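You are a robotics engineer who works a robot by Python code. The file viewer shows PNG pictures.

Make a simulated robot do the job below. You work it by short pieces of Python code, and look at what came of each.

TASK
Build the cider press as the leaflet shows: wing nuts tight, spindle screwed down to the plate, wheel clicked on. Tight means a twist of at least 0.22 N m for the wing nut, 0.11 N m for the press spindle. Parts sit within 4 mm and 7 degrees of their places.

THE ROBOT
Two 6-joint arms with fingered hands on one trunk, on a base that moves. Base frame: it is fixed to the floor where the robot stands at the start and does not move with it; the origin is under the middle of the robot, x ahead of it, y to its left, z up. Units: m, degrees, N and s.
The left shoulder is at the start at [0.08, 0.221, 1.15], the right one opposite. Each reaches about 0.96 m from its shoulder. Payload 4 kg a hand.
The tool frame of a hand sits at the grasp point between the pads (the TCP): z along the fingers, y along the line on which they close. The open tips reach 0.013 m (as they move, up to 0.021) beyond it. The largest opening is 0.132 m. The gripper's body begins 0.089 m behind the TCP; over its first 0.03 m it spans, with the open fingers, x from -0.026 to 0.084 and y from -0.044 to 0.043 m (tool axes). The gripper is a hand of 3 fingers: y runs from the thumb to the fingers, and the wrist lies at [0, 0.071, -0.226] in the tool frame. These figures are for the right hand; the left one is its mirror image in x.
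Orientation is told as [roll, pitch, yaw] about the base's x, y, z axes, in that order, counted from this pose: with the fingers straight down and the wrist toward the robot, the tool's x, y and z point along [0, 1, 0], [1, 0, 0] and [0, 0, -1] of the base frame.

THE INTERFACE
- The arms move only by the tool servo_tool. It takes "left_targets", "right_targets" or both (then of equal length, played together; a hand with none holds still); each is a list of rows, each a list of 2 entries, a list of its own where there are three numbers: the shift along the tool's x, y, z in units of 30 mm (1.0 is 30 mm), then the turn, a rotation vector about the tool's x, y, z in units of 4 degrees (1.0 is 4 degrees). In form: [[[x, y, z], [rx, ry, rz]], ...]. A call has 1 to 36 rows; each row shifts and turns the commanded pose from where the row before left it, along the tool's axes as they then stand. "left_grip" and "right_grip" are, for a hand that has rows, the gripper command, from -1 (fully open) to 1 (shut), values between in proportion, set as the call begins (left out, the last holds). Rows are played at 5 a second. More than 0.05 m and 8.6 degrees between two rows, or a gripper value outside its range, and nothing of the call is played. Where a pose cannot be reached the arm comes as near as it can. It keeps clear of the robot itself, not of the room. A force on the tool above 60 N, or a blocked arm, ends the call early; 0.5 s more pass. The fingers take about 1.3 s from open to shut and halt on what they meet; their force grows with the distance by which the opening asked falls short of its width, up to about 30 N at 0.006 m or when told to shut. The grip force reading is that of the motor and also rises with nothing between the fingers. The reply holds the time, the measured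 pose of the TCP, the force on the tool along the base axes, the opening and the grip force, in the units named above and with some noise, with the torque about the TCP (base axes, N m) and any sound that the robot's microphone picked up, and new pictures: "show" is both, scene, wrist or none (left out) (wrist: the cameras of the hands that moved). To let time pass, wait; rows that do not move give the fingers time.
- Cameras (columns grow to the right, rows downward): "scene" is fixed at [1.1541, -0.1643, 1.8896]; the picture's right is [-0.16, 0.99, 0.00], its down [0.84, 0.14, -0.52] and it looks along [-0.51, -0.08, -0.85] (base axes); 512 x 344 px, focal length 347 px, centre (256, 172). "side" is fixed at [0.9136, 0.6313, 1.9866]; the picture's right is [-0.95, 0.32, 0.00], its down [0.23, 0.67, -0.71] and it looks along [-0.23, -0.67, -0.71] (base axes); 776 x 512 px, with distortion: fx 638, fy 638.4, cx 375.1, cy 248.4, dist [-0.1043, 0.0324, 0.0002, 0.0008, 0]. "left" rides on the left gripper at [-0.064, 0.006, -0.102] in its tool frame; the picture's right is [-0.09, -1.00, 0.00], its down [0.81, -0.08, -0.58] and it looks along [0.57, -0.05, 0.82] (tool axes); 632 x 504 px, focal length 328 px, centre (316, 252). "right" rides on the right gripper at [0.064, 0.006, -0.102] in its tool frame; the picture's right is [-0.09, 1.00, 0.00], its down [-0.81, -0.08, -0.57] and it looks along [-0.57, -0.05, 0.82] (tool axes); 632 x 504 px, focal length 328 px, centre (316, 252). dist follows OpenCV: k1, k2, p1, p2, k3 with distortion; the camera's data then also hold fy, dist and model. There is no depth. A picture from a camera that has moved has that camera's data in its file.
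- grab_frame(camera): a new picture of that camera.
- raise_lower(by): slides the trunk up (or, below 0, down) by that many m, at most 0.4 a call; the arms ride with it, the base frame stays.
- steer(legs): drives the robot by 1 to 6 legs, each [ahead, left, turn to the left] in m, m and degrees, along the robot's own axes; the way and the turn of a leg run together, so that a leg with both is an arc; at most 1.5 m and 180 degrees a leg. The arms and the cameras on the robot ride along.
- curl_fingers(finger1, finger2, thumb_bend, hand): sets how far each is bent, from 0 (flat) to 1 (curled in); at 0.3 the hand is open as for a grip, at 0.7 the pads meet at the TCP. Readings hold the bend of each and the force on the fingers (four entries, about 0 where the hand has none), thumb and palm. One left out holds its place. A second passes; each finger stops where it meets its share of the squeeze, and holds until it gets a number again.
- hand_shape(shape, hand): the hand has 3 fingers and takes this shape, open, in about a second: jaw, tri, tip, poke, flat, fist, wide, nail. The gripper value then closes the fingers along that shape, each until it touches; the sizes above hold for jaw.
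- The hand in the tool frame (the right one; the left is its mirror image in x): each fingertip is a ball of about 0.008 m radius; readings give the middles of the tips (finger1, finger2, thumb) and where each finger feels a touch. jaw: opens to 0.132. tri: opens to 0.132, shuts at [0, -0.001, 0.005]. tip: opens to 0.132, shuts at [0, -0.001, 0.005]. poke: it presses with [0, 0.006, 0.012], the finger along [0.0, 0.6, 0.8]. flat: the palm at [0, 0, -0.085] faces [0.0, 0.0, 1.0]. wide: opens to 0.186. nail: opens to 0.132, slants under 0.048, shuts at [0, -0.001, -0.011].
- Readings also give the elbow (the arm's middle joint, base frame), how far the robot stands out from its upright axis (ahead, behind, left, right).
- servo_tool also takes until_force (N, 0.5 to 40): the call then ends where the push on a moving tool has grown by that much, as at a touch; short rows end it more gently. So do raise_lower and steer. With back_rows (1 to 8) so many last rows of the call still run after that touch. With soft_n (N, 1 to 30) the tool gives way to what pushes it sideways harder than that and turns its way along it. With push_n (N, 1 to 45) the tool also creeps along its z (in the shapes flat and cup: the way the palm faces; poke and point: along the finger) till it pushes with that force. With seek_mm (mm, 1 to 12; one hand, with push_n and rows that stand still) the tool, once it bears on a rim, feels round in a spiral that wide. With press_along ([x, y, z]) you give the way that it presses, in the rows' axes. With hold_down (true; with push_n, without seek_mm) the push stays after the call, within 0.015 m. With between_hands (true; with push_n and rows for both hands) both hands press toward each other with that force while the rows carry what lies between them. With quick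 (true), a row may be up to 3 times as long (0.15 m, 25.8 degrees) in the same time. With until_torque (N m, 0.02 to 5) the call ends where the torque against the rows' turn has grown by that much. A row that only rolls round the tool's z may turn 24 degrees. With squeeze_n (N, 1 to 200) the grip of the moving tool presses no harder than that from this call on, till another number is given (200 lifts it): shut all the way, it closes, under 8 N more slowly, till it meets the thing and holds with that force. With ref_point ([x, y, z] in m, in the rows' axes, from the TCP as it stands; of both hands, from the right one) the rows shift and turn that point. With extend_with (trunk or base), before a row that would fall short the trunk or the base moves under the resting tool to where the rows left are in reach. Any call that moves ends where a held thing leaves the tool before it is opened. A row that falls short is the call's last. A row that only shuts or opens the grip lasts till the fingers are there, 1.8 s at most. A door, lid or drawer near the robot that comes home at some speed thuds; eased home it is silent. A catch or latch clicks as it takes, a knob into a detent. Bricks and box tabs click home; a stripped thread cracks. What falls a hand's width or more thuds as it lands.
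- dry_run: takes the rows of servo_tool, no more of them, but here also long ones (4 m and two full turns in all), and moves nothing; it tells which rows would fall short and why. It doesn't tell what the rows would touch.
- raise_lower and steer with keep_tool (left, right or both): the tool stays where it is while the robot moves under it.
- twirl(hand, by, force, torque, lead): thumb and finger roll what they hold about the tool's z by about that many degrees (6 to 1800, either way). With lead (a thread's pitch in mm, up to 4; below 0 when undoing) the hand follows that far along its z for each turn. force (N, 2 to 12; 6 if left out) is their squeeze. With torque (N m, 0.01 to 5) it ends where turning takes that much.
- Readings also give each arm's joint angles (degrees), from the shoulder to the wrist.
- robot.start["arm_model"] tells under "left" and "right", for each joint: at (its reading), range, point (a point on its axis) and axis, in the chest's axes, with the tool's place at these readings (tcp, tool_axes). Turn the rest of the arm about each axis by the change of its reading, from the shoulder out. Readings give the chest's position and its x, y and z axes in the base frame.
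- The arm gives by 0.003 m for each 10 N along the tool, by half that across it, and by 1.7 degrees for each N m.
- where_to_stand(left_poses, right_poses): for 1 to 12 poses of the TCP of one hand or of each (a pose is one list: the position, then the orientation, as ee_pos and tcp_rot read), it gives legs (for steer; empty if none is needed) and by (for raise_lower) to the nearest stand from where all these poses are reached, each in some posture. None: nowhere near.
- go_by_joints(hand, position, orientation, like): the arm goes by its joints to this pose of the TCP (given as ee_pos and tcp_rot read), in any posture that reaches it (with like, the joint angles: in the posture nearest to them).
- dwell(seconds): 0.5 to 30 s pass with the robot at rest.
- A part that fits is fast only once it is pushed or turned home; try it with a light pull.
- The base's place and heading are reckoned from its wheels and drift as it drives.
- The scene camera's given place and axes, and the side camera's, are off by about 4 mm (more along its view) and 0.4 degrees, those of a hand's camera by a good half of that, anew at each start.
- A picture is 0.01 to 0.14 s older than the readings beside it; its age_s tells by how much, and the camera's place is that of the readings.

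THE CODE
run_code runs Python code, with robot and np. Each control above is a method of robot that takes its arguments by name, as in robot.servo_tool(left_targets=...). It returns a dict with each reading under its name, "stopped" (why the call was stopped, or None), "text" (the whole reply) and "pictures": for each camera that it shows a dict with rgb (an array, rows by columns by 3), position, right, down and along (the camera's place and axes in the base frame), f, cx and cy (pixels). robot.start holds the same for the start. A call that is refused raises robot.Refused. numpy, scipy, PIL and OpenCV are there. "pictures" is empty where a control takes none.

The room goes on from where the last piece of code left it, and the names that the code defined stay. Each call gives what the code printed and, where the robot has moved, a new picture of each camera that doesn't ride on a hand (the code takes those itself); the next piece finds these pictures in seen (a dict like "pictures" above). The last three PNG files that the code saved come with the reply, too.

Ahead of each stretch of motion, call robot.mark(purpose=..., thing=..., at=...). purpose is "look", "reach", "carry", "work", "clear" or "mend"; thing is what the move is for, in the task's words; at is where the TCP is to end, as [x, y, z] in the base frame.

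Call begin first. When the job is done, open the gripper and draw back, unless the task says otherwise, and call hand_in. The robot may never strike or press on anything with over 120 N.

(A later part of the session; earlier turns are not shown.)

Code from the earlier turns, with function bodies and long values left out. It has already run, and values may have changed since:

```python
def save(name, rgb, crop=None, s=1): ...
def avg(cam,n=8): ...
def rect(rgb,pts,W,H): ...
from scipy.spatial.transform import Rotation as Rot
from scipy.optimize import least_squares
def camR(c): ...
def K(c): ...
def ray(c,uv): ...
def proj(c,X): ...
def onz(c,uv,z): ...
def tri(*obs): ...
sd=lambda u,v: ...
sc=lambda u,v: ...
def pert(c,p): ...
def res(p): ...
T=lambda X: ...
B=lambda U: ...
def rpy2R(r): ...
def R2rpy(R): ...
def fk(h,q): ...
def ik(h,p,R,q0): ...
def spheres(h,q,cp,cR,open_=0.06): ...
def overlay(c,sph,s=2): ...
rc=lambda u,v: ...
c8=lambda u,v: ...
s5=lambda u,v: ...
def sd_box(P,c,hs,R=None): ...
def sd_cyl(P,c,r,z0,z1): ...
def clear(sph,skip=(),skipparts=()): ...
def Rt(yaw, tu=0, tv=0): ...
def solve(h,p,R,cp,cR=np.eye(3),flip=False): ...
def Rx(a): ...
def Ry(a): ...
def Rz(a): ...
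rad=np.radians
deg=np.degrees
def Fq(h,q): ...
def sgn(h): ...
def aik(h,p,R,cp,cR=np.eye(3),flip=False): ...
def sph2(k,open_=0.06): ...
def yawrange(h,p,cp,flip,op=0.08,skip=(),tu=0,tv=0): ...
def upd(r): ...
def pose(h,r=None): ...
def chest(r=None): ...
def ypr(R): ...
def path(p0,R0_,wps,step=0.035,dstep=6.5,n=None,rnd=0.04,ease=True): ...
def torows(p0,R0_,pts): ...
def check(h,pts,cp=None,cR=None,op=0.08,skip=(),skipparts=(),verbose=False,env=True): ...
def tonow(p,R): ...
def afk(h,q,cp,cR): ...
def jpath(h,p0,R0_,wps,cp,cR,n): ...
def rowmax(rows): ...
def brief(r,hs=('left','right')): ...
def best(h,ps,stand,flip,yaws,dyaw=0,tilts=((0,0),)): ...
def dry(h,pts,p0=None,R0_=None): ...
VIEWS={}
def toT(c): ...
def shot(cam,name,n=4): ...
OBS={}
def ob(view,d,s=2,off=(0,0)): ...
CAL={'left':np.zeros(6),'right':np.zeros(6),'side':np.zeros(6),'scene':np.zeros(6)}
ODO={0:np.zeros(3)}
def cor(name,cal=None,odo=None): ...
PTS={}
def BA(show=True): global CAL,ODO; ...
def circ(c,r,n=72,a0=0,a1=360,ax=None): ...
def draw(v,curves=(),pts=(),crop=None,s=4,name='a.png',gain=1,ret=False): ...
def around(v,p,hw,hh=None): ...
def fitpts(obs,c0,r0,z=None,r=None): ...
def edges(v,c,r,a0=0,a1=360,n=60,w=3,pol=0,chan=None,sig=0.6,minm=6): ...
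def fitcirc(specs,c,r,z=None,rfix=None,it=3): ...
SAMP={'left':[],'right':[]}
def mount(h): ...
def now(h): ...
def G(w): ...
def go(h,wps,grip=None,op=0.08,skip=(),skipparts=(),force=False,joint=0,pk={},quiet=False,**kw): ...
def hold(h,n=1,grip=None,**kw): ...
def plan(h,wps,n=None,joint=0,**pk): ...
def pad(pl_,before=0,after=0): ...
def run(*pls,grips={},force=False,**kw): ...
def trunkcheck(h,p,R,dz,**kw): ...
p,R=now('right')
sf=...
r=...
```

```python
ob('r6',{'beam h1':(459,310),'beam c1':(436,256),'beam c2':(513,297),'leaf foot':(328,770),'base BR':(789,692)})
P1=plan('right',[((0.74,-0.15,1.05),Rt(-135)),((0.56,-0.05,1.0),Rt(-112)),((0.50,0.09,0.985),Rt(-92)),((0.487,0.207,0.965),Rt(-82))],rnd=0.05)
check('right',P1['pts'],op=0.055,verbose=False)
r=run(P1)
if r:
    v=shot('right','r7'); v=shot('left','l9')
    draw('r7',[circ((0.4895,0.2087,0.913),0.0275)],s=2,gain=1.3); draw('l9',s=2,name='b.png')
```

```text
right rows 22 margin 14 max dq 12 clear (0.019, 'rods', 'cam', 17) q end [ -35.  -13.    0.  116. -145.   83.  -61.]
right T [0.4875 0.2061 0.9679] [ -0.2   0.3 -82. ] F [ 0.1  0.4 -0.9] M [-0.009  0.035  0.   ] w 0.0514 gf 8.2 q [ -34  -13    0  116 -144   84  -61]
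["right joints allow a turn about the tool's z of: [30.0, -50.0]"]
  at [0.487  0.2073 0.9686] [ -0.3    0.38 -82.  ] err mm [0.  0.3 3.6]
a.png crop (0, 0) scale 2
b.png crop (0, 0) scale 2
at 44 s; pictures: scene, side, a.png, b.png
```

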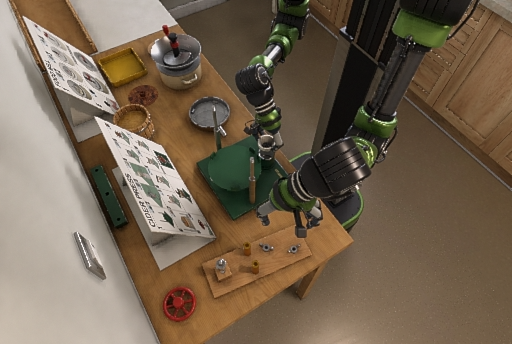

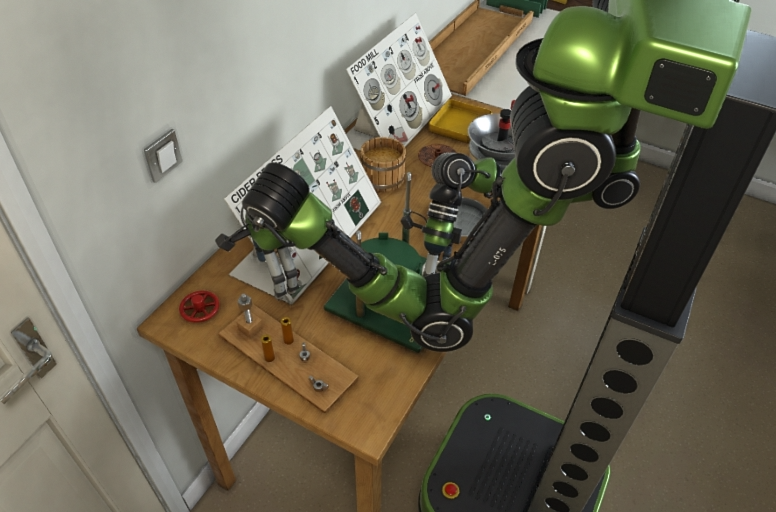

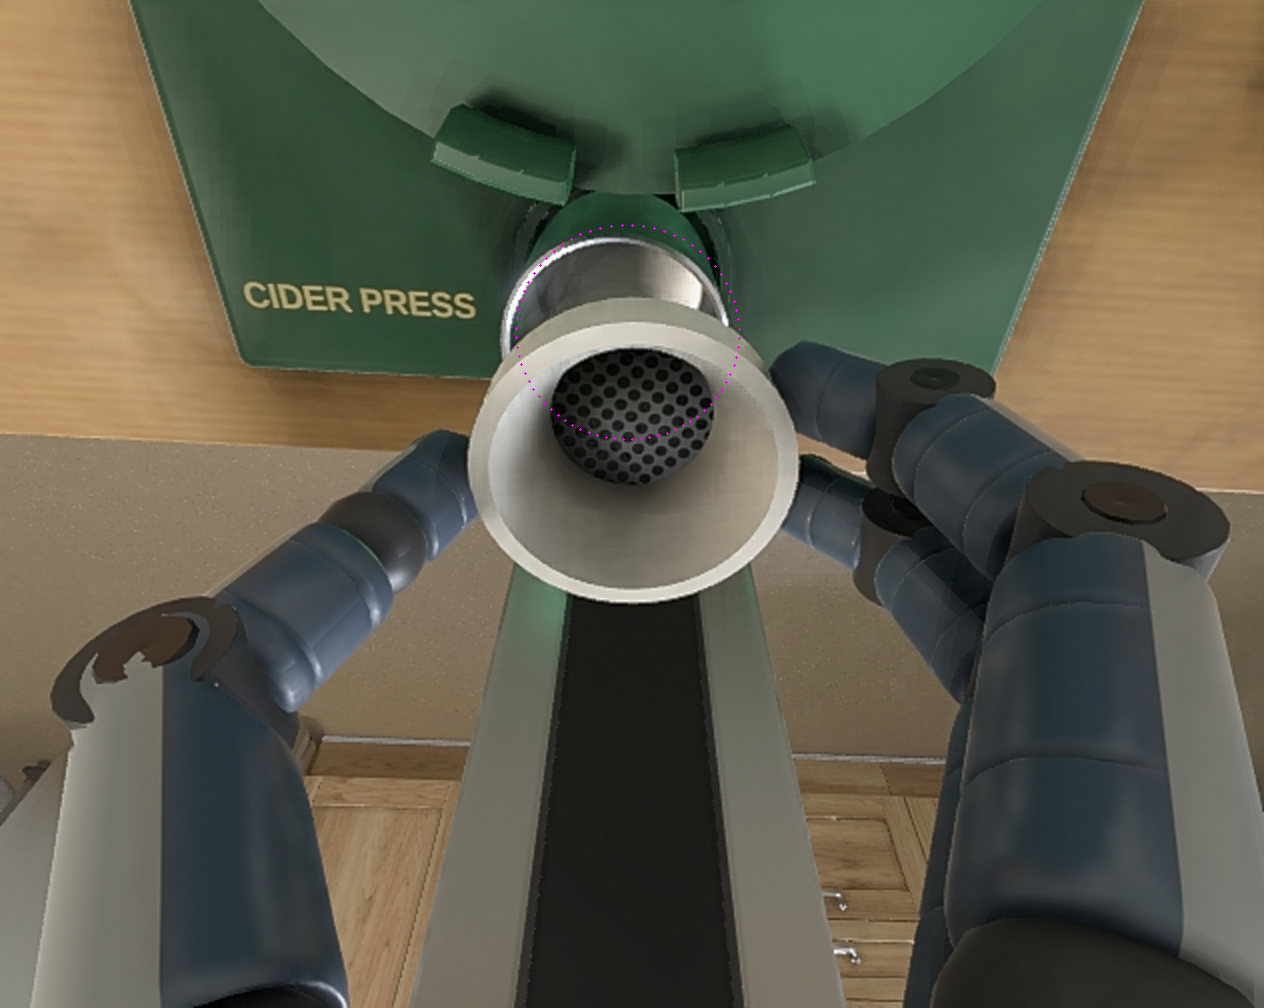

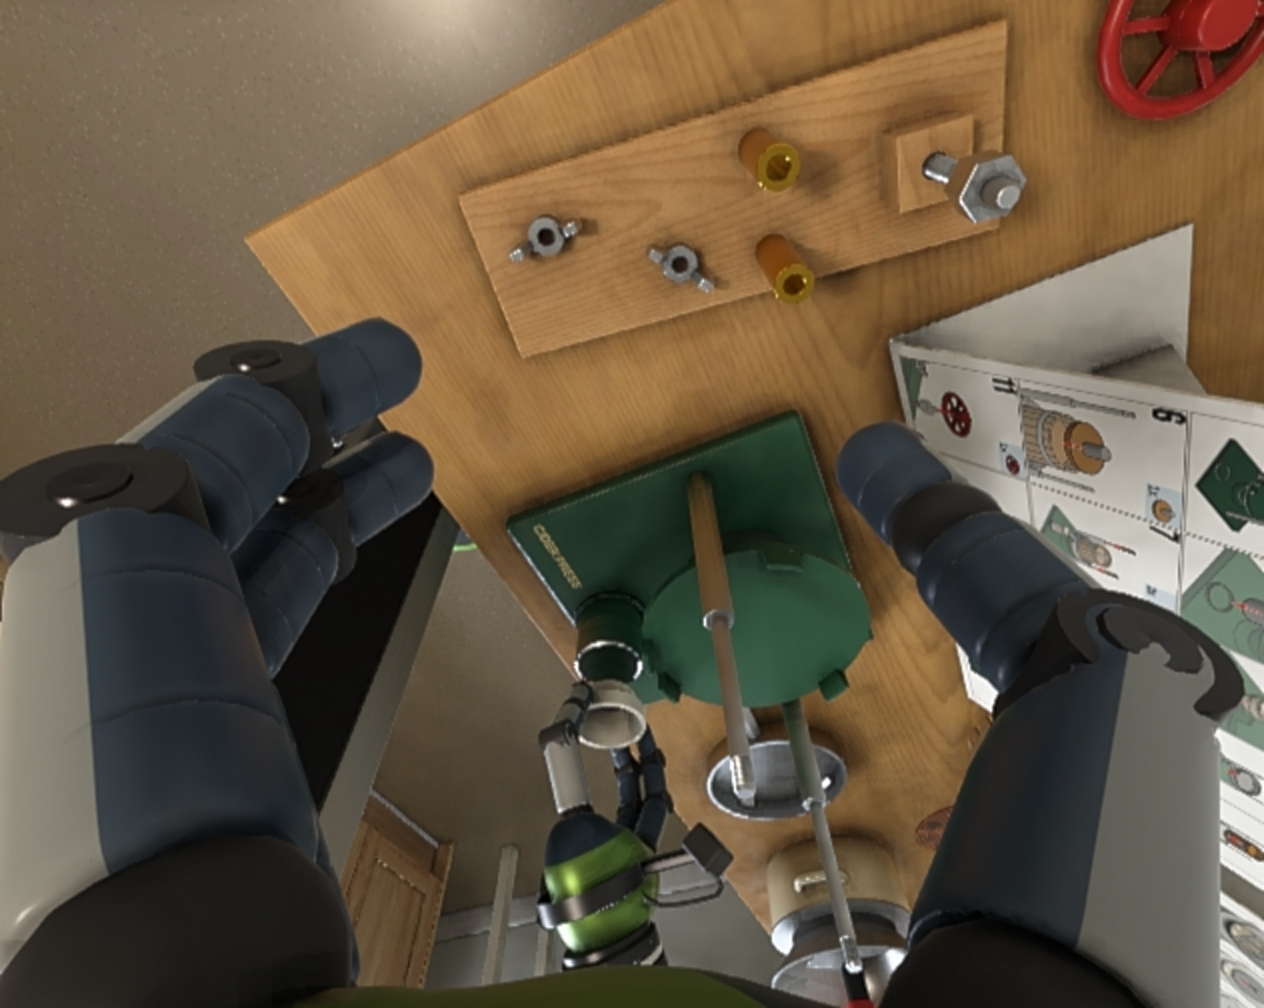

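```python
draw('r7',[],crop=(100,30,430,200),s=4,gain=1.6)
ob('r7',{'txt C':(258,295),'txt P':(364,309),'txt D':(296,299),'base FL':(243,366),'lugL ib':(462,104),'lugR ib':(675,151),'lugR ob':(791,124),'lugL ot':(431,161),'lugL it':(567,205),'lugR it':(680,211),'lugR ot':(815,183)})
ob('l9',{'table corner FL':(244,238),'board c2':(459,196),'board c1':(523,357),'board c3':(1006,20),'nut2':(546,236),'nut1':(680,264),'sleeve2 top':(779,167),'sleeve1 top':(794,284),'leaf foot':(1193,224),'rodL shoulder':(718,620),'rodR shoulder':(814,804),'spindle top':(1005,196),'base FL':(507,526)})
BA(show=['txt C','txt P','txt D','base FL','lugL ib','lugR ib','lugR ob','lugL ot','lugL it','lugR it','lugR ot','rodL top','rodR top','rodL shoulder','rodR shoulder','sleeve1 top','nut2','beam h1','beam c1','leaf foot R'])
```

```text
a.png crop (100, 30) scale 4
left [-1.8  1.  -1.5] [ 0.   -0.02  0.36]
right [ 2.3 -2.4  1.2] [ 0.03  0.21 -0.14]
side [ 2.   0.5 -4.7] [-0.12 -0.27 -0.04]
scene [ 3.1 -0.1 -0.4] [ 0.   -0.41  0.05]
odo {0: (array([1.1, 1.8]), np.float64(-0.45))}
base FL [0.4559 0.338  0.8574] {'side': 0.5, 'scene': 0.5, 'r_pre': 0.7, 'l1': 0.4, 'l4': 0.2, 'l6': 0.6, 'l7': 1.7, 'r7': 2.0, 'l9': 1.3}
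rodL top [0.615 0.316 1.116] {'side': 0.5, 'scene': 0.2, 'r_pre': 0.5, 'l6': 1.0}
rodR top [0.612  0.1    1.1159] {'side': 0.7, 'scene': 0.2, 'r1': 0.4}
rodL shoulder [0.615  0.316  1.0074] {'side': 0.1, 'scene': 0.1, 'r_pre': 0.2, 'r1': 0.6, 'l6': 0.9, 'l9': 0.9}
sleeve1 top [0.72   0.4531 0.918 ] {'side': 0.5, 'scene': 0.3, 'r_pre': 0.6, 'r1': 0.5, 'l6': 0.5, 'r2': 0.0, 'l9': 0.5}
nut2 [0.596  0.5228 0.86  ] {'side': 0.2, 'scene': 0.1, 'r_pre': 0.7, 'r1': 0.2, 'l6': 0.9, 'r2': 0.3, 'l7': 0.7, 'l9': 0.2}
beam h1 [ 1.0058 -0.0767  0.8618] {'scene': 0.3, 'r1': 0.6, 'r2': 1.1, 'r6': 0.6}
leaf foot R [ 0.9619 -0.0658  0.8439] {'scene': 0.7, 'r1': 0.2, 'r2': 0.4, 'r3': 0.3, 'r4': 0.1}
rodR shoulder [0.612  0.1    1.0074] {'r_pre': 0.3, 'r1': 0.4, 'l6': 0.9, 'r2': 0.2, 'l9': 0.9}
txt C [0.4804 0.3257 0.8593] {'l4': 0.5, 'r_pre': 0.1, 'l1': 1.0, 'l6': 1.2, 'l7': 0.6, 'r7': 0.6}
txt P [0.4769 0.2917 0.8593] {'l4': 1.0, 'r_pre': 0.3, 'l1': 0.3, 'r7': 1.3}
txt D [0.4798 0.3147 0.8594] {'l4': 1.0, 'r_pre': 0.3, 'l1': 0.1, 'r7': 1.9}
lugL ib [0.5413 0.2387 0.9297] {'l4': 0.1, 'r_pre': 0.1, 'r7': 0.2}
lugR ib [0.5353 0.1997 0.9285] {'l4': 1.1, 'r_pre': 0.2, 'l5': 0.9, 'r7': 0.2}
lugR ob [0.5408 0.1789 0.9295] {'l4': 0.2, 'r_pre': 0.1, 'r7': 0.2}
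lugL ot [0.534  0.241  0.9453] {'l4': 2.1, 'r_pre': 0.5, 'l5': 1.6, 'r7': 0.9}
lugL it [0.5277 0.219  0.9426] {'l4': 0.6, 'r_pre': 0.9, 'l5': 0.9, 'r7': 0.6}
lugR it [0.5282 0.1988 0.9449] {'l4': 0.1, 'r_pre': 1.0, 'r7': 0.4}
lugR ot [0.5338 0.1765 0.9453] {'l4': 0.4, 'r_pre': 0.5, 'r7': 0.5}
beam c1 [ 1.0236 -0.0945  0.863 ] {'r2': 2.0, 'r1': 0.7, 'r3': 0.7, 'r4': 0.2, 'r6': 1.8}
at 44 s; pictures: a.png
```

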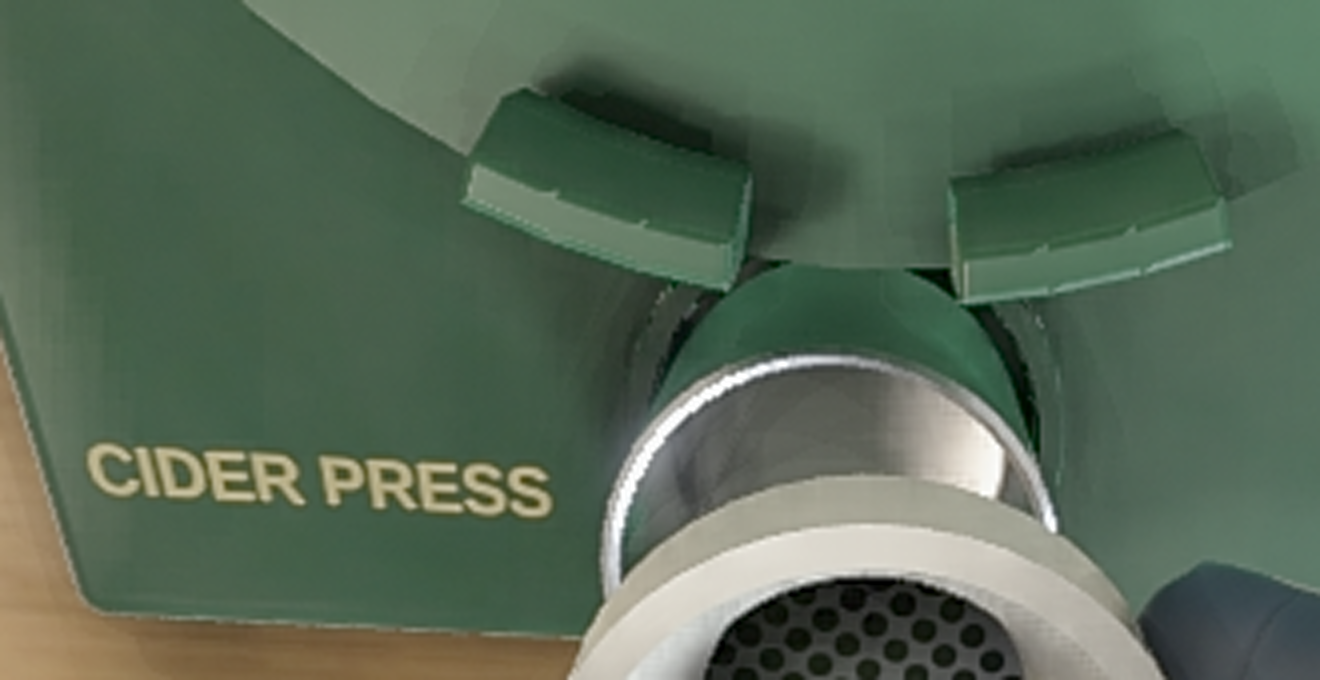

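```python
for h in SAMP:
    mp,mR=mount(h); print(h,mp)
    for p,M in SAMP[h]: print('  ',((p-mp)*1000).round(1),deg(Rot.from_matrix(M.T@mR).as_rotvec()).round(2))
def cost():
    e=[np.linalg.norm(proj(cor(v),PTS[k])[0]-uv) for (v,k),uv in OBS.items() if k in PTS and VIEWS[v]['cam'] in('left','right')]
    return len(e),np.mean(e).round(3),np.median(e).round(3)
print('A',cost())
import copy
bak=(copy.deepcopy(CAL),copy.deepcopy(ODO),copy.deepcopy(PTS),dict(VIEWS))
for n,v in list(VIEWS.items()):
    if 'tcp' in v:
        d=dict(v); p,R=v['tcp']; mp,mR=mount(v['cam']); d['position']=p+R@mp; d['right'],d['down'],d['along']=mR@R.T; VIEWS[n]=d
BA(show=['rodL top']); print('B',cost())
CAL,ODO,PTS=bak[:3]; VIEWS.update(bak[3])
```

```text
left [-0.0635  0.0061 -0.1021]
   [-0.3  1.3  0.3] [0.12 0.02 0.04]
   [-0.1 -0.8 -3.2] [-0.09  0.05 -0.1 ]
   [-0.3  1.3  0.3] [0.12 0.02 0.04]
   [ 0.5 -0.4 -0.2] [-0.07 -0.02  0.08]
   [ 0.5 -0.3 -0.1] [-0.   -0.05  0.14]
   [0.2 0.5 0.1] [-0.12  0.07 -0.05]
   [-0.5  0.   0.9] [-0.09 -0.02  0.03]
   [ 1.3 -1.7  0.2] [-0.08 -0.08 -0.05]
right [ 0.0635  0.0061 -0.1021]
   [-0.  -0.6  0.9] [ 0.01 -0.02 -0.02]
   [ 0.7  1.3 -0.2] [-0.13  0.05 -0.08]
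   [-0.4 -1.1  0.8] [-0.06 -0.02 -0.13]
   [-1.1  0.   0.2] [ 0.09 -0.04  0.06]
   [-0.9  0.9  1.6] [ 0.14 -0.07  0.07]
   [-1.8 -0.3 -1.7] [-0.02  0.06  0.1 ]
   [-1.4  1.6  0.1] [0.11 0.13 0.14]
   [-0.1 -1.1 -0.6] [ 0.08 -0.11 -0.  ]
A (142, np.float64(0.658), np.float64(0.547))
left [-2.1  1.  -1.2] [ 0.07 -0.11  0.44]
right [ 1.1 -1.7  1.2] [-0.01  0.14 -0.13]
side [ 2.2  0.8 -6.7] [-0.11 -0.24  0.04]
scene [ 4.  -0.4 -1.1] [ 0.07 -0.39  0.14]
odo {0: (array([0.8, 0.8]), np.float64(-0.47))}
rodL top [0.6144 0.316  1.1164] {'side': 0.6, 'scene': 0.4, 'r_pre': 1.0, 'l6': 1.1}
B (142, np.float64(0.784), np.float64(0.539))
at 44 s; pictures: none, as the robot has not moved
```

```python
s4=fitcirc([('r2',dict(w=2,pol=-1)),('r3',dict(w=2,pol=-1,a0=20,a1=190)),('r4',dict(w=4,pol=-1,a0=20,a1=190))],(0.953,-0.148,0.869),0.029,it=4); print('strainer on table',s4)
p,R=now('right')
sh=fitpts([('r7',np.array([(468,463),(632,604),(799,460),(632,322),(520,570),(745,570)])/2)],p+[0,0,0.002],s4[1],r=s4[1]); print('held',sh,R.T@(sh[0]-p))
cu=fitpts([('r7',np.array([(601,560),(615,490),(680,398),(830,348),(940,372),(1020,440),(1058,520)])/4+(100,30))],(0.4895,0.2087,0.913),0.0275,r=0.0275,z=0.913); print('cup',cu)
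draw('r7',[circ(sh[0],sh[1]),circ(cu[0],cu[1])],crop=(200,80,430,320),s=5,gain=1.3)
```

```text
strainer on table (array([ 0.9523, -0.1491,  0.8695]), 0.0288, 0.56, [60, 60, 60])
held (array([0.4892, 0.2053, 0.9729]), 0.0288, 0.68) [ 0.0018  0.0023 -0.0043]
cup (array([0.4893, 0.2099, 0.913 ]), 0.0275, 1.05)
a.png crop (200, 80) scale 5
at 44 s; pictures: a.png
```

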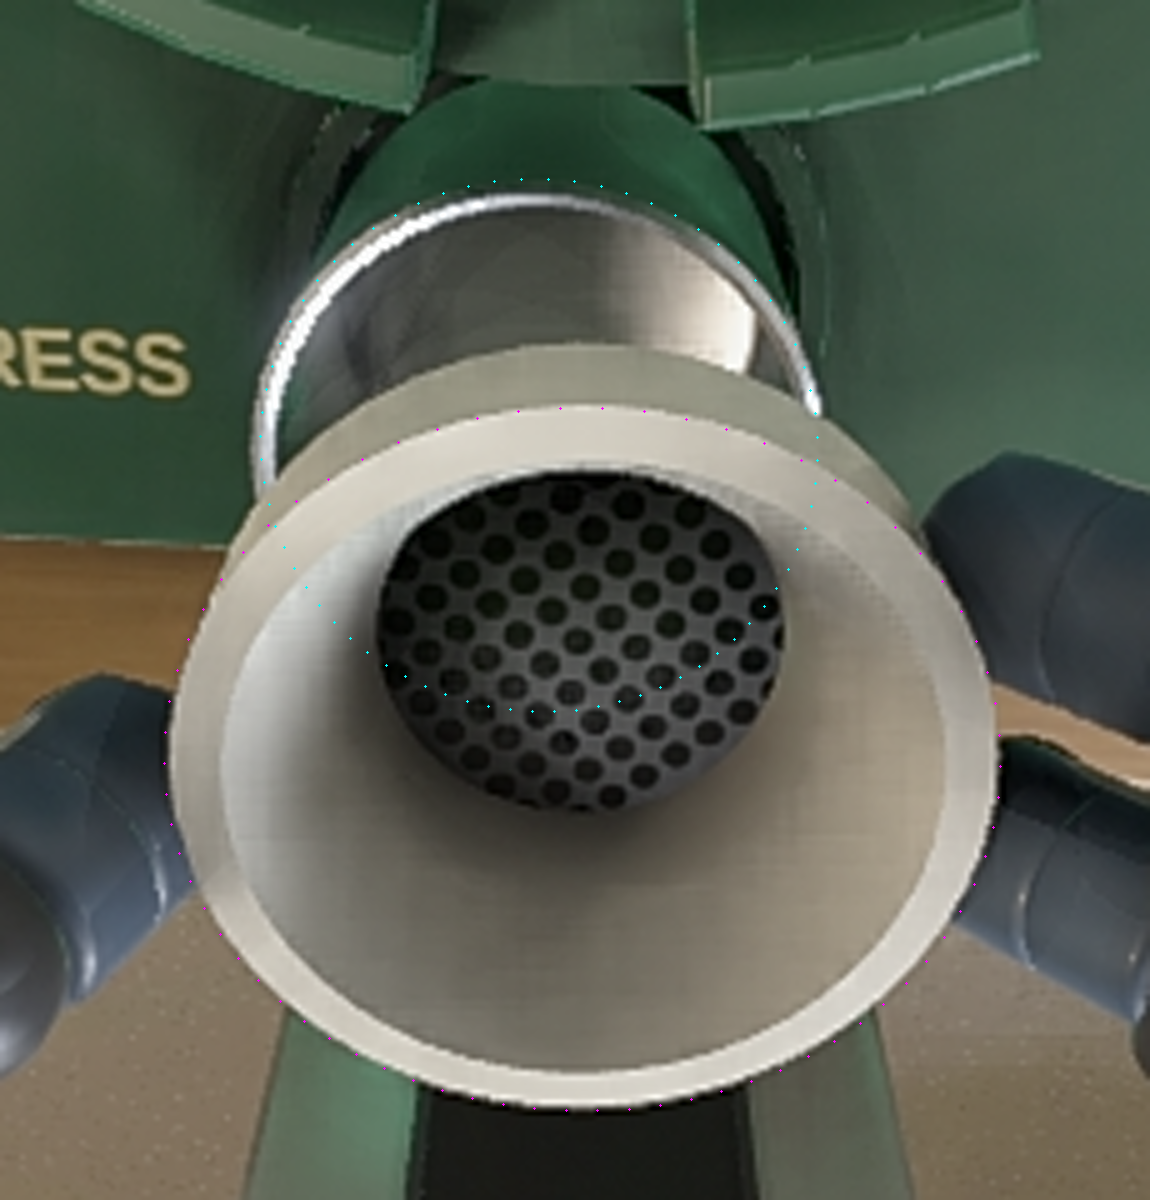

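```python
t=p+[-0.0007,0.0046,0]
r=go('right',[((t[0],t[1],0.945),Rt(-82)),((t[0],t[1],0.912),Rt(-82))],op=0.055,skip=('cup',),pk=dict(step=0.007,rnd=0.004),until_force=3)
v=shot('right','r8'); v=shot('left','l10')
draw('r8',[],crop=(170,100,460,340),s=4,gain=1.3); draw('l10',crop=(260,270,370,400),s=8,name='b.png',gain=1.3)
```

```text
right rows 10 margin 19 max dq 1 clear (0.019, 'ped', 'fing', 4) q end [ -35.  -13.    0.  106. -144.   76.  -66.]
STOPPED: stopped in row 8 (right hand): the force on the tool changed by as much as was asked; the commanded pose now lies on the row's line, as far along as the tool got
right T [0.4858 0.2104 0.9317] [  0.    0.1 -82.1] F [ 0.1 -0.5  0.2] M [ 0.015 -0.013  0.03 ] w 0.0511 gf 8.1 q [ -35  -14    0  110 -144   78  -64]
["right joints allow a turn about the tool's z of: [30.0, -50.0]", "stopped in row 8 (right hand): the force on the tool changed by as much as was asked; the commanded pose now lies on the row's line, as far along as the tool got"]
  at [0.4861 0.21   0.9316] [  0.13   0.05 -82.02] err mm [-0.3 -1.9 19.6]
a.png crop (170, 100) scale 4
b.png crop (260, 270) scale 8
at 46 s; pictures: scene, side, a.png, b.png
```

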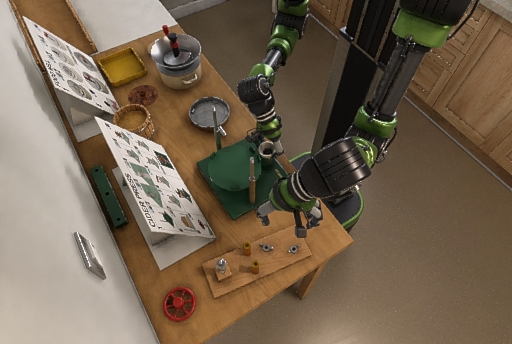

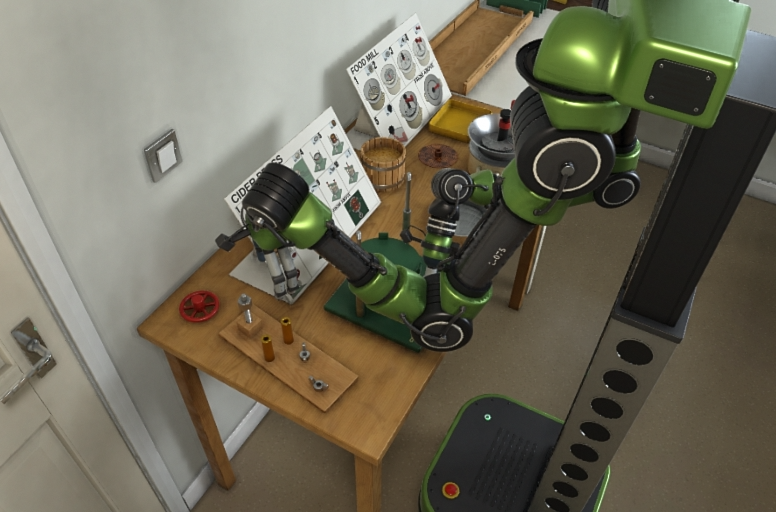

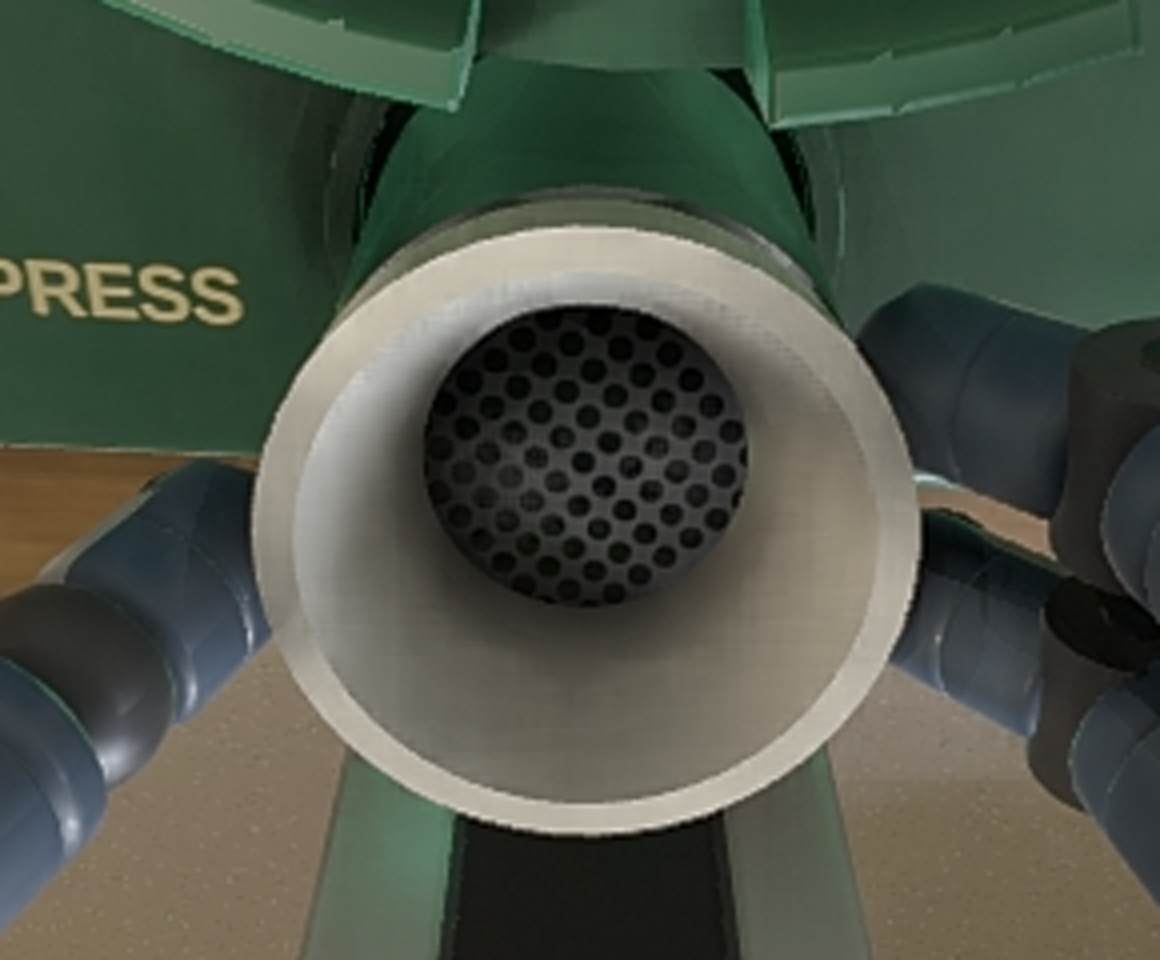

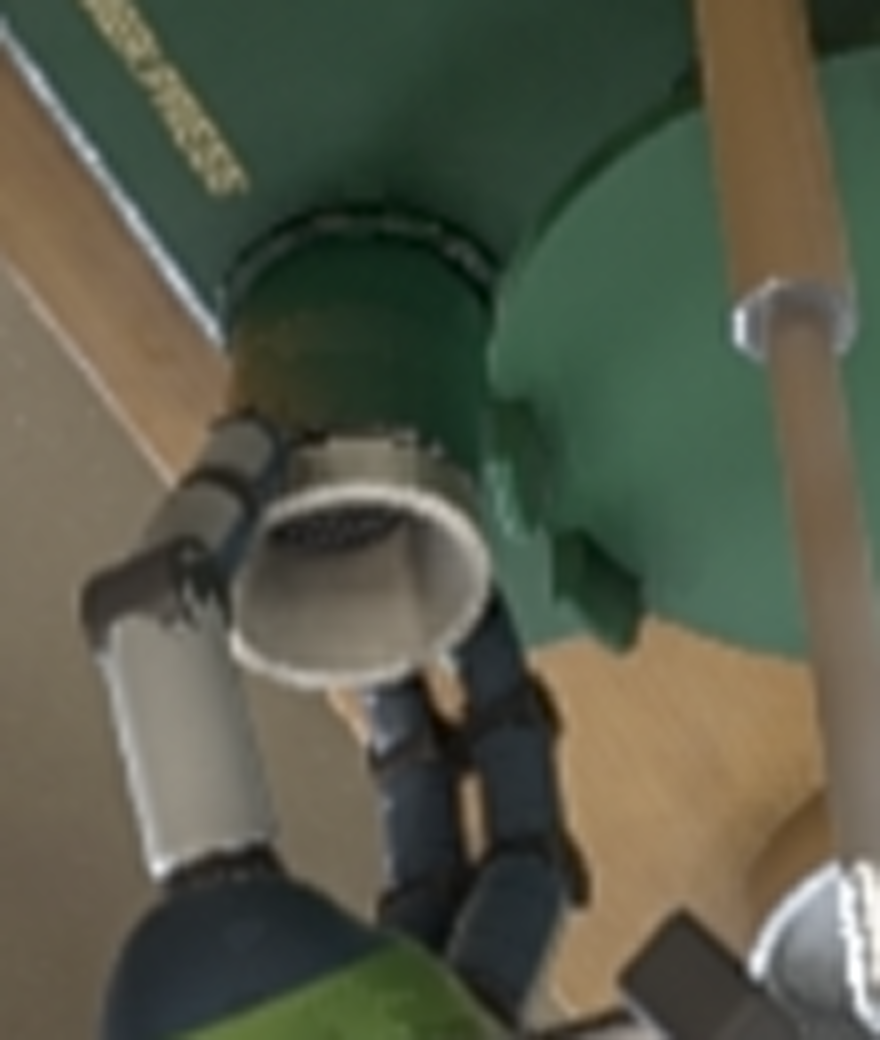

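```python
def fit3d(obs,c0,r,n0=(0,0)):
    cs=[cor(v) for v,_ in obs]
    def f(p):
        ax=Rot.from_rotvec([p[3],p[4],0]).as_matrix(); o=[]
        for cam,(v,uvs) in zip(cs,obs):
            Q=proj(cam,circ(p[:3],r,1440,ax=ax))
            for uv in uvs:
                d=np.linalg.norm(Q-uv,axis=1); i=d.argmin(); t=Q[(i+1)%1440]-Q[i-1]; t/=np.linalg.norm(t); w=uv-Q[i]; o.append(t[0]*w[1]-t[1]*w[0])
        return np.array(o)
    s=least_squares(f,np.r_[c0,np.array(n0)+1e-2],x_scale=[.001]*3+[.03]*2,diff_step=1e-4)
    ax=Rot.from_rotvec([s.x[3],s.x[4],0]).as_matrix(); return s.x[:3],ax,deg(s.x[3:]).round(1),np.sqrt(np.mean(s.fun**2)).round(2)
o8=np.array([(252,520),(585,225),(920,520),(585,838),(345,325),(830,325),(345,745),(830,745)])/4+(170,100)
o10=np.array([(231,620),(365,481),(493,565),(345,688),(270,515),(450,645)])/8+(260,270)
print(fit3d([('r8',o8)],(0.488,0.208,0.935),0.0288)[::2], fit3d([('l10',o10)],(0.488,0.208,0.935),0.0288)[::2])
f=fit3d([('r8',o8),('l10',o10)],(0.488,0.208,0.935),0.0288); print(f[0],f[2:])
cu9=fitcirc([('l9',dict(w=3,pol=-1,a0=0,a1=200)),('l7',dict(w=3,pol=-1)),('l6',dict(w=3,pol=-1))],(0.489,0.209,0.913),0.0275); print('cup',cu9)
draw('l10',[circ(f[0],0.0288,ax=f[1]),circ(cu9[0],cu9[1])],crop=(260,270,370,400),s=8,name='b.png',gain=1.3)
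draw('r8',[circ(f[0],0.0288,ax=f[1]),circ(cu9[0],cu9[1])],crop=(170,100,460,340),s=4,gain=1.3)
draw('l9',crop=(270,320,340,390),s=12,name='c.png',gain=1.3)
```

```text
(array([0.4884, 0.2079, 0.936 ]), array([-0.3,  8.8])) (array([0.478 , 0.1853, 0.912 ]), array([-3.3, 12.7]))
[0.4881 0.2079 0.935 ] (array([-0.4, 10.8]), np.float64(0.96))
cup (array([0.4881, 0.209 , 0.9123]), 0.0291, 0.61, [58, 50, 55])
b.png crop (260, 270) scale 8
a.png crop (170, 100) scale 4
c.png crop (270, 320) scale 12
at 46 s; pictures: b.png, a.png, c.png
```

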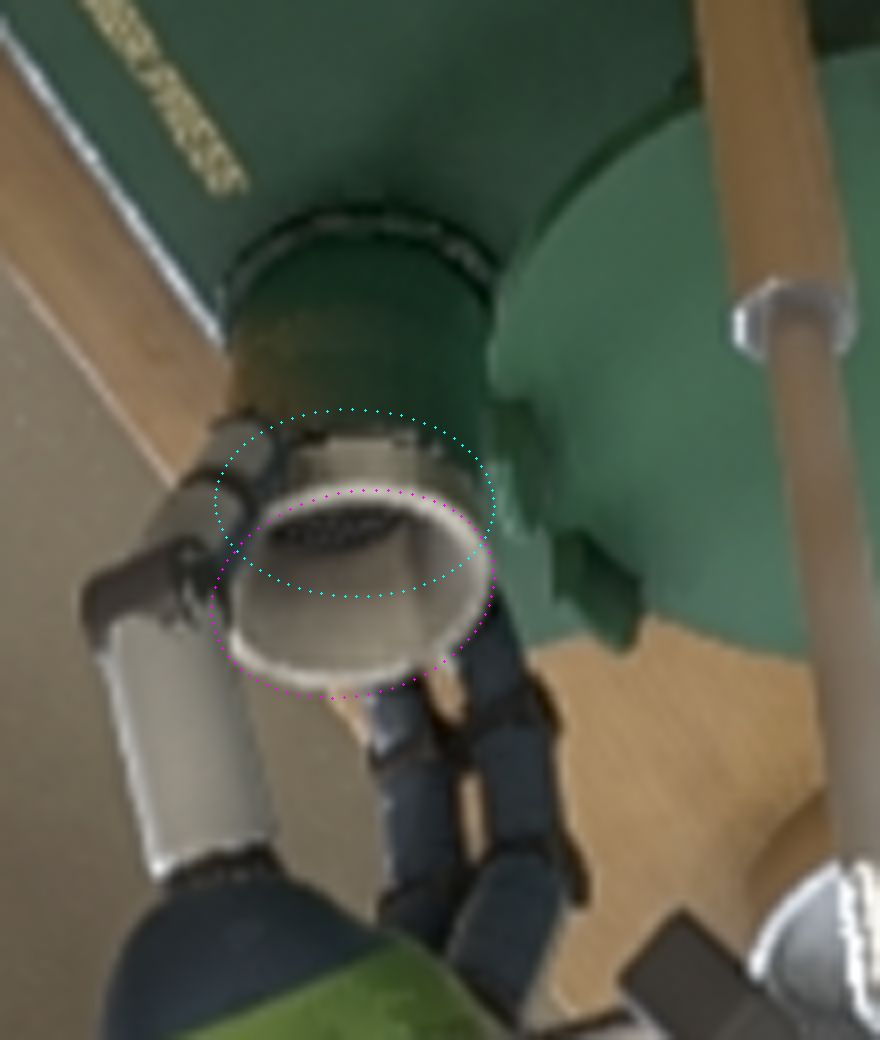

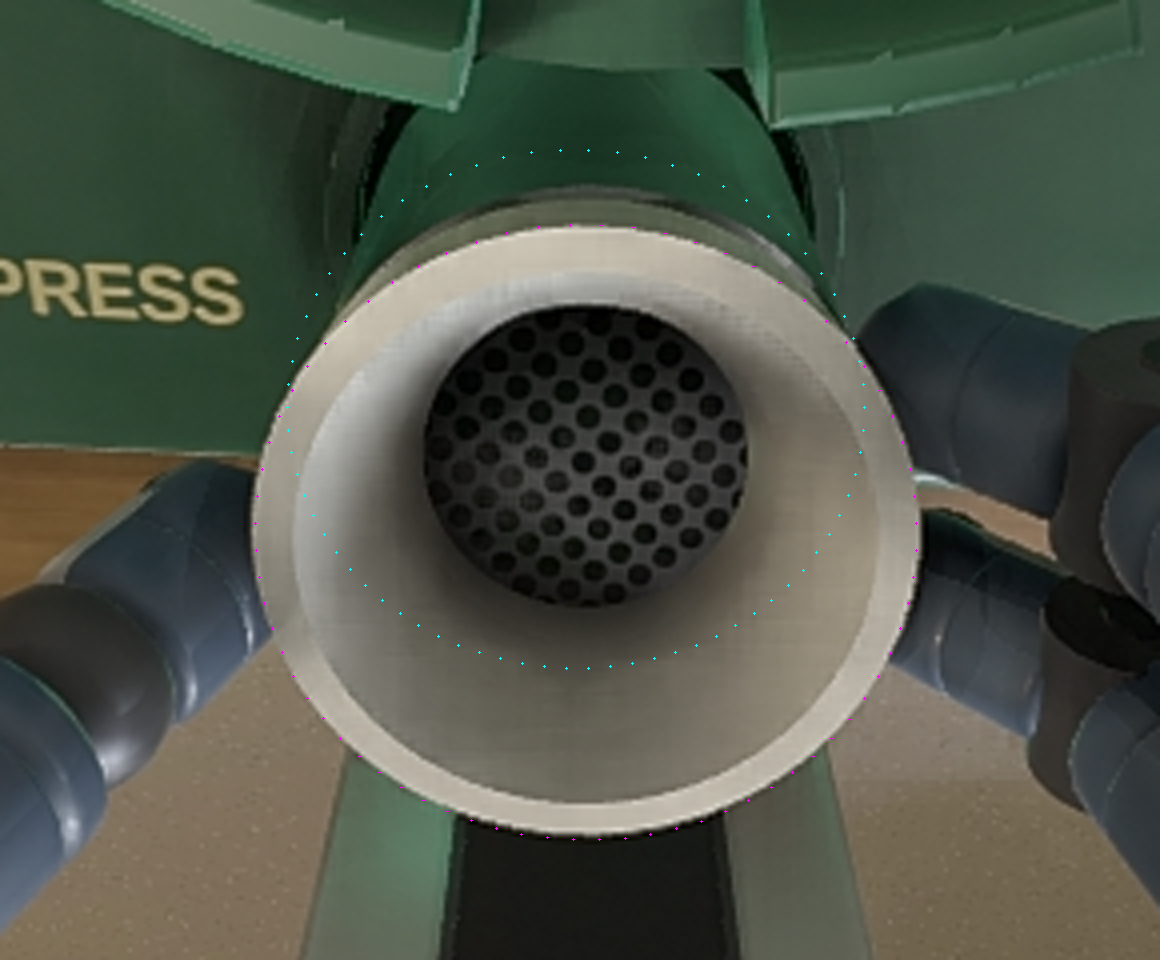

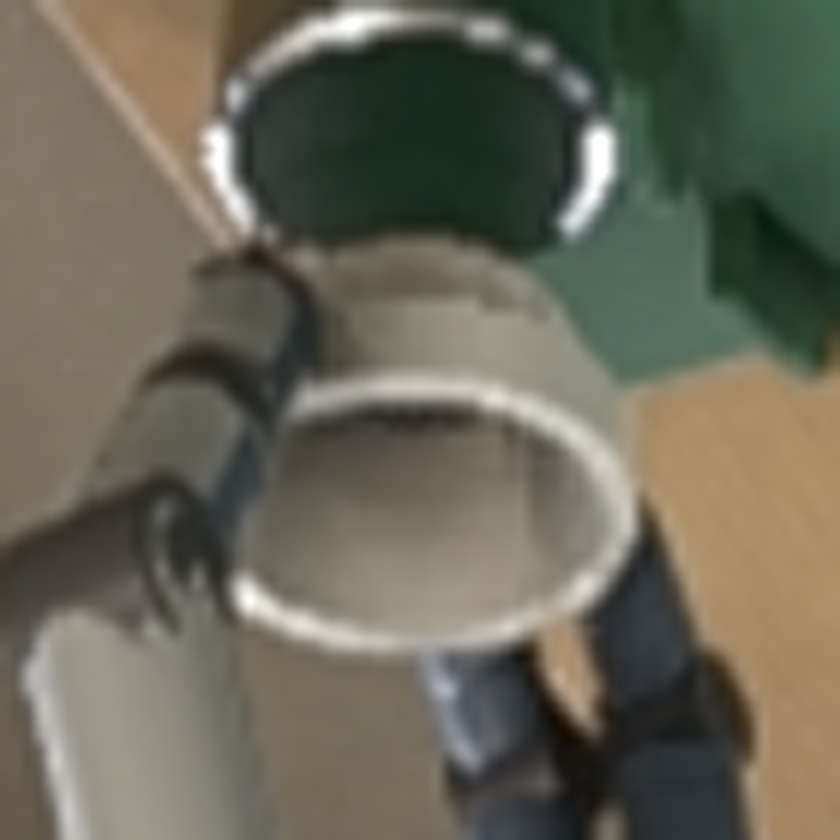

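```python
p,R=now('right'); c=np.array([0.4881,0.2079,0.932]); Q=Ry(rad(-9.5))
robot.mark(purpose='carry',thing='strainer',at=list(B((0.488,0.21,0.93))))
r=go('right',[(c+Q@(p-c)+[0.0008,0.0005,-0.001],Q@R)],op=0.055,skip=('cup',),pk=dict(n=4))
v=shot('right','r9'); v=shot('left','l11')
draw('r9',[],crop=(170,100,460,340),s=4,gain=1.3); draw('l11',crop=(260,270,370,400),s=8,name='b.png',gain=1.3)
```

```text
right rows 4 margin 14 max dq 4 clear (0.018, 'ped', 'fing', 2) q end [ -40.  -18.    0.  113. -150.   69.  -66.]
right T [0.4863 0.211  0.9319] [  9.5  -1.2 -82.1] F [ 0.2 -0.2  1.8] M [0.016 0.079 0.   ] w 0.051 gf 7.9 q [ -40  -18    0  114 -150   69  -65]
["right joints allow a turn about the tool's z of: [20.0, -70.0]"]
  at [0.4866 0.2118 0.9311] [  9.61  -1.34 -82.14] err mm [-0.3  1.3  0.8]
a.png crop (170, 100) scale 4
b.png crop (260, 270) scale 8
at 47 s; pictures: scene, side, a.png, b.png
```

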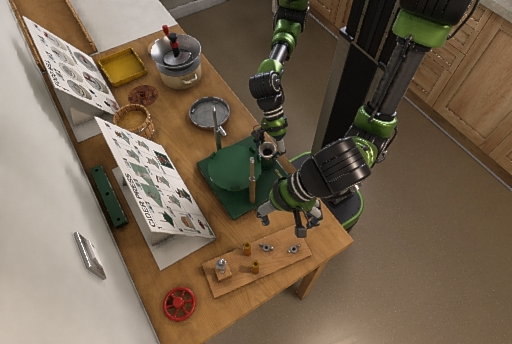

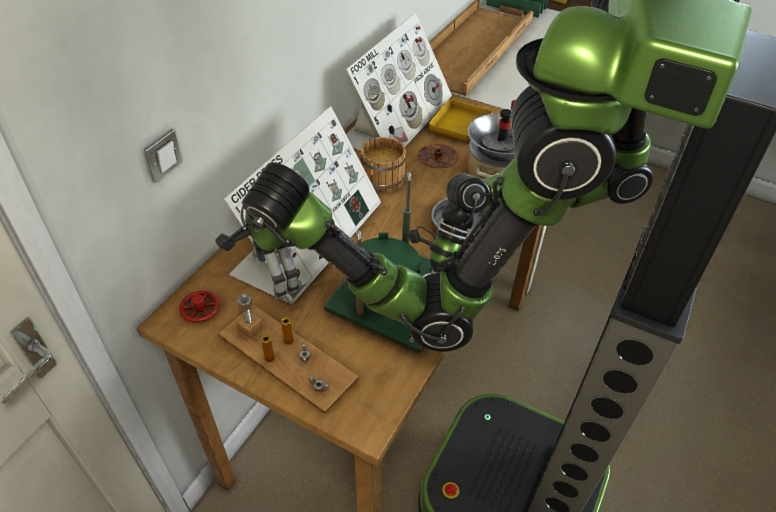

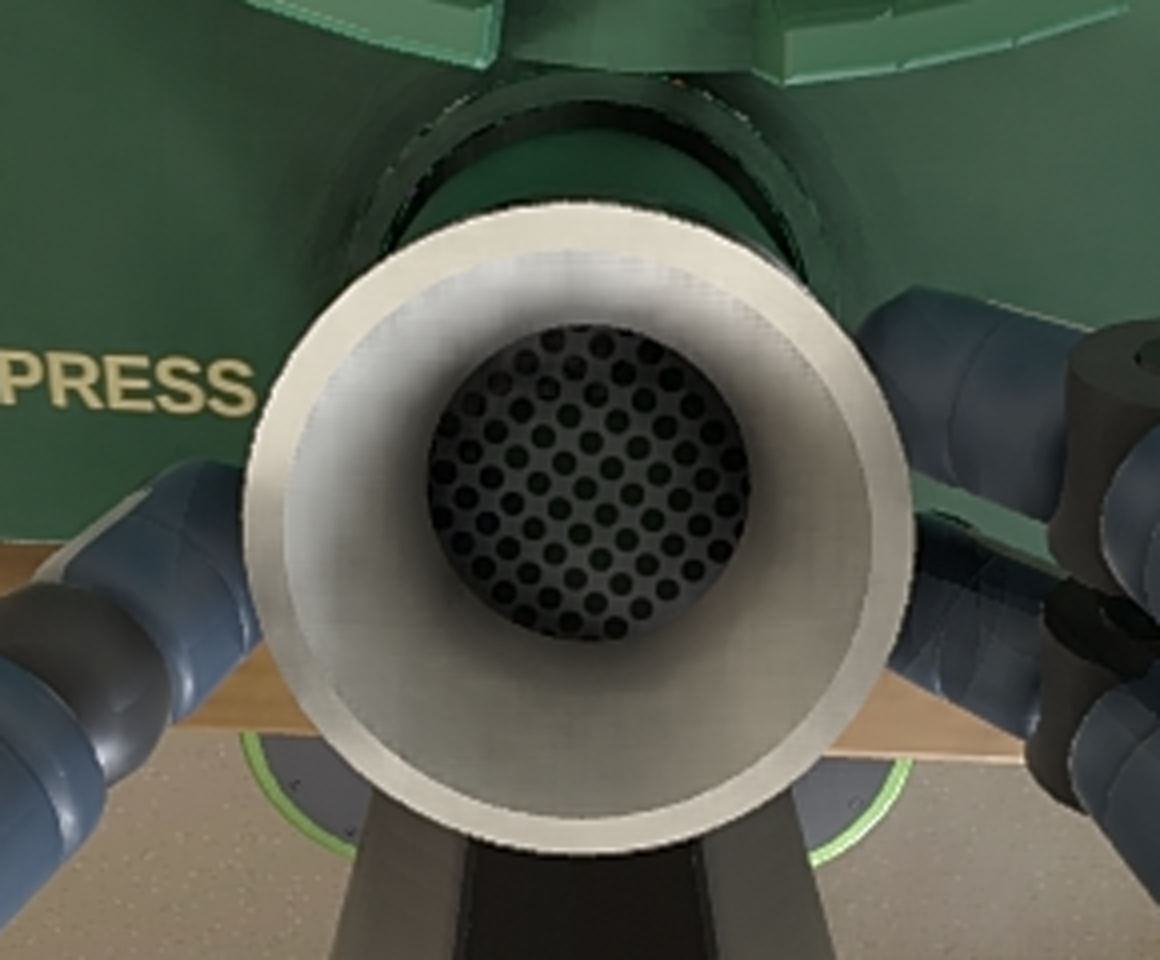

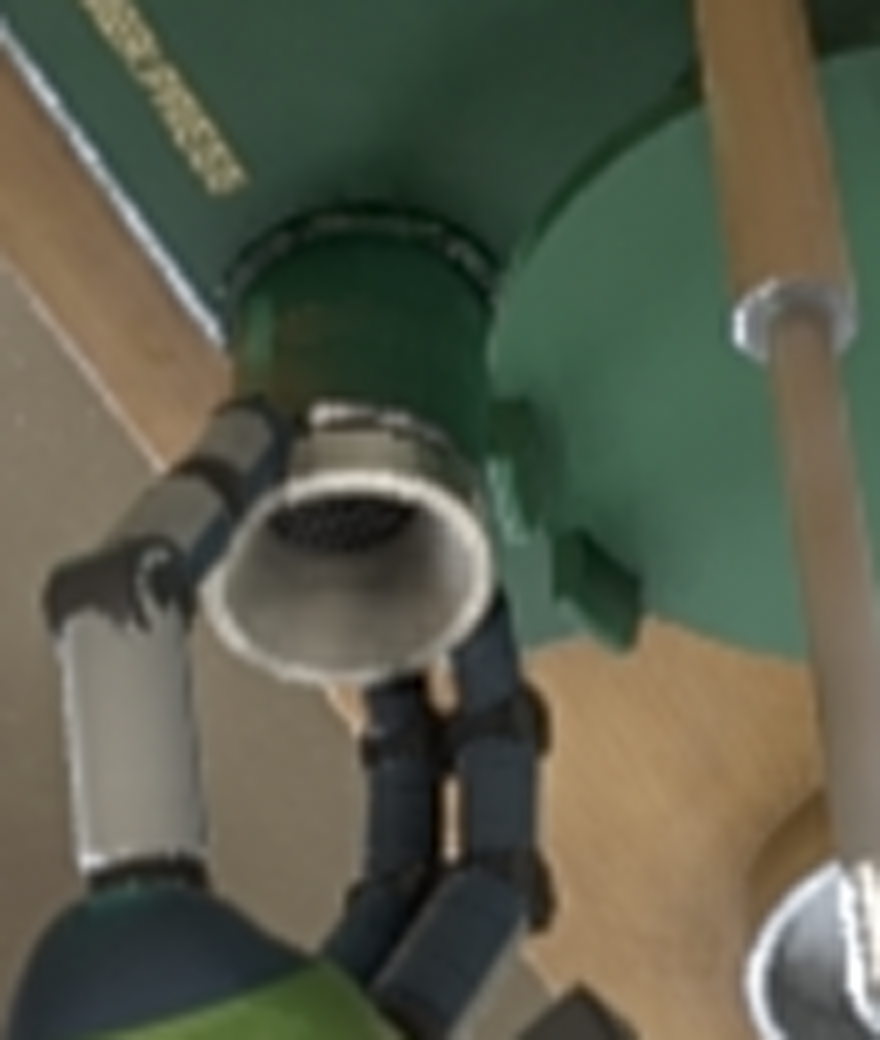

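```python
robot.mark(purpose='clear',thing='strainer',at=list(B((0.487,0.21,0.935))))
r=hold('right',2,grip=G(0.08))
v=shot('right','r10'); v=shot('left','l12')
draw('r10',[],crop=(170,100,460,340),s=4,gain=1.3); draw('l12',crop=(260,270,370,400),s=8,name='b.png',gain=1.3)
```

```text
right T [0.4875 0.2108 0.9314] [  9.6  -1.3 -82.1] F [-0.5 -0.5 -0.1] M [ 0.037 -0.019 -0.01 ] w 0.0778 gf 0.0 q [ -40  -18    0  114 -151   69  -65]
["right joints allow a turn about the tool's z of: [20.0, -70.0]"]
a.png crop (170, 100) scale 4
b.png crop (260, 270) scale 8
at 49 s; pictures: scene, side, a.png, b.png
```

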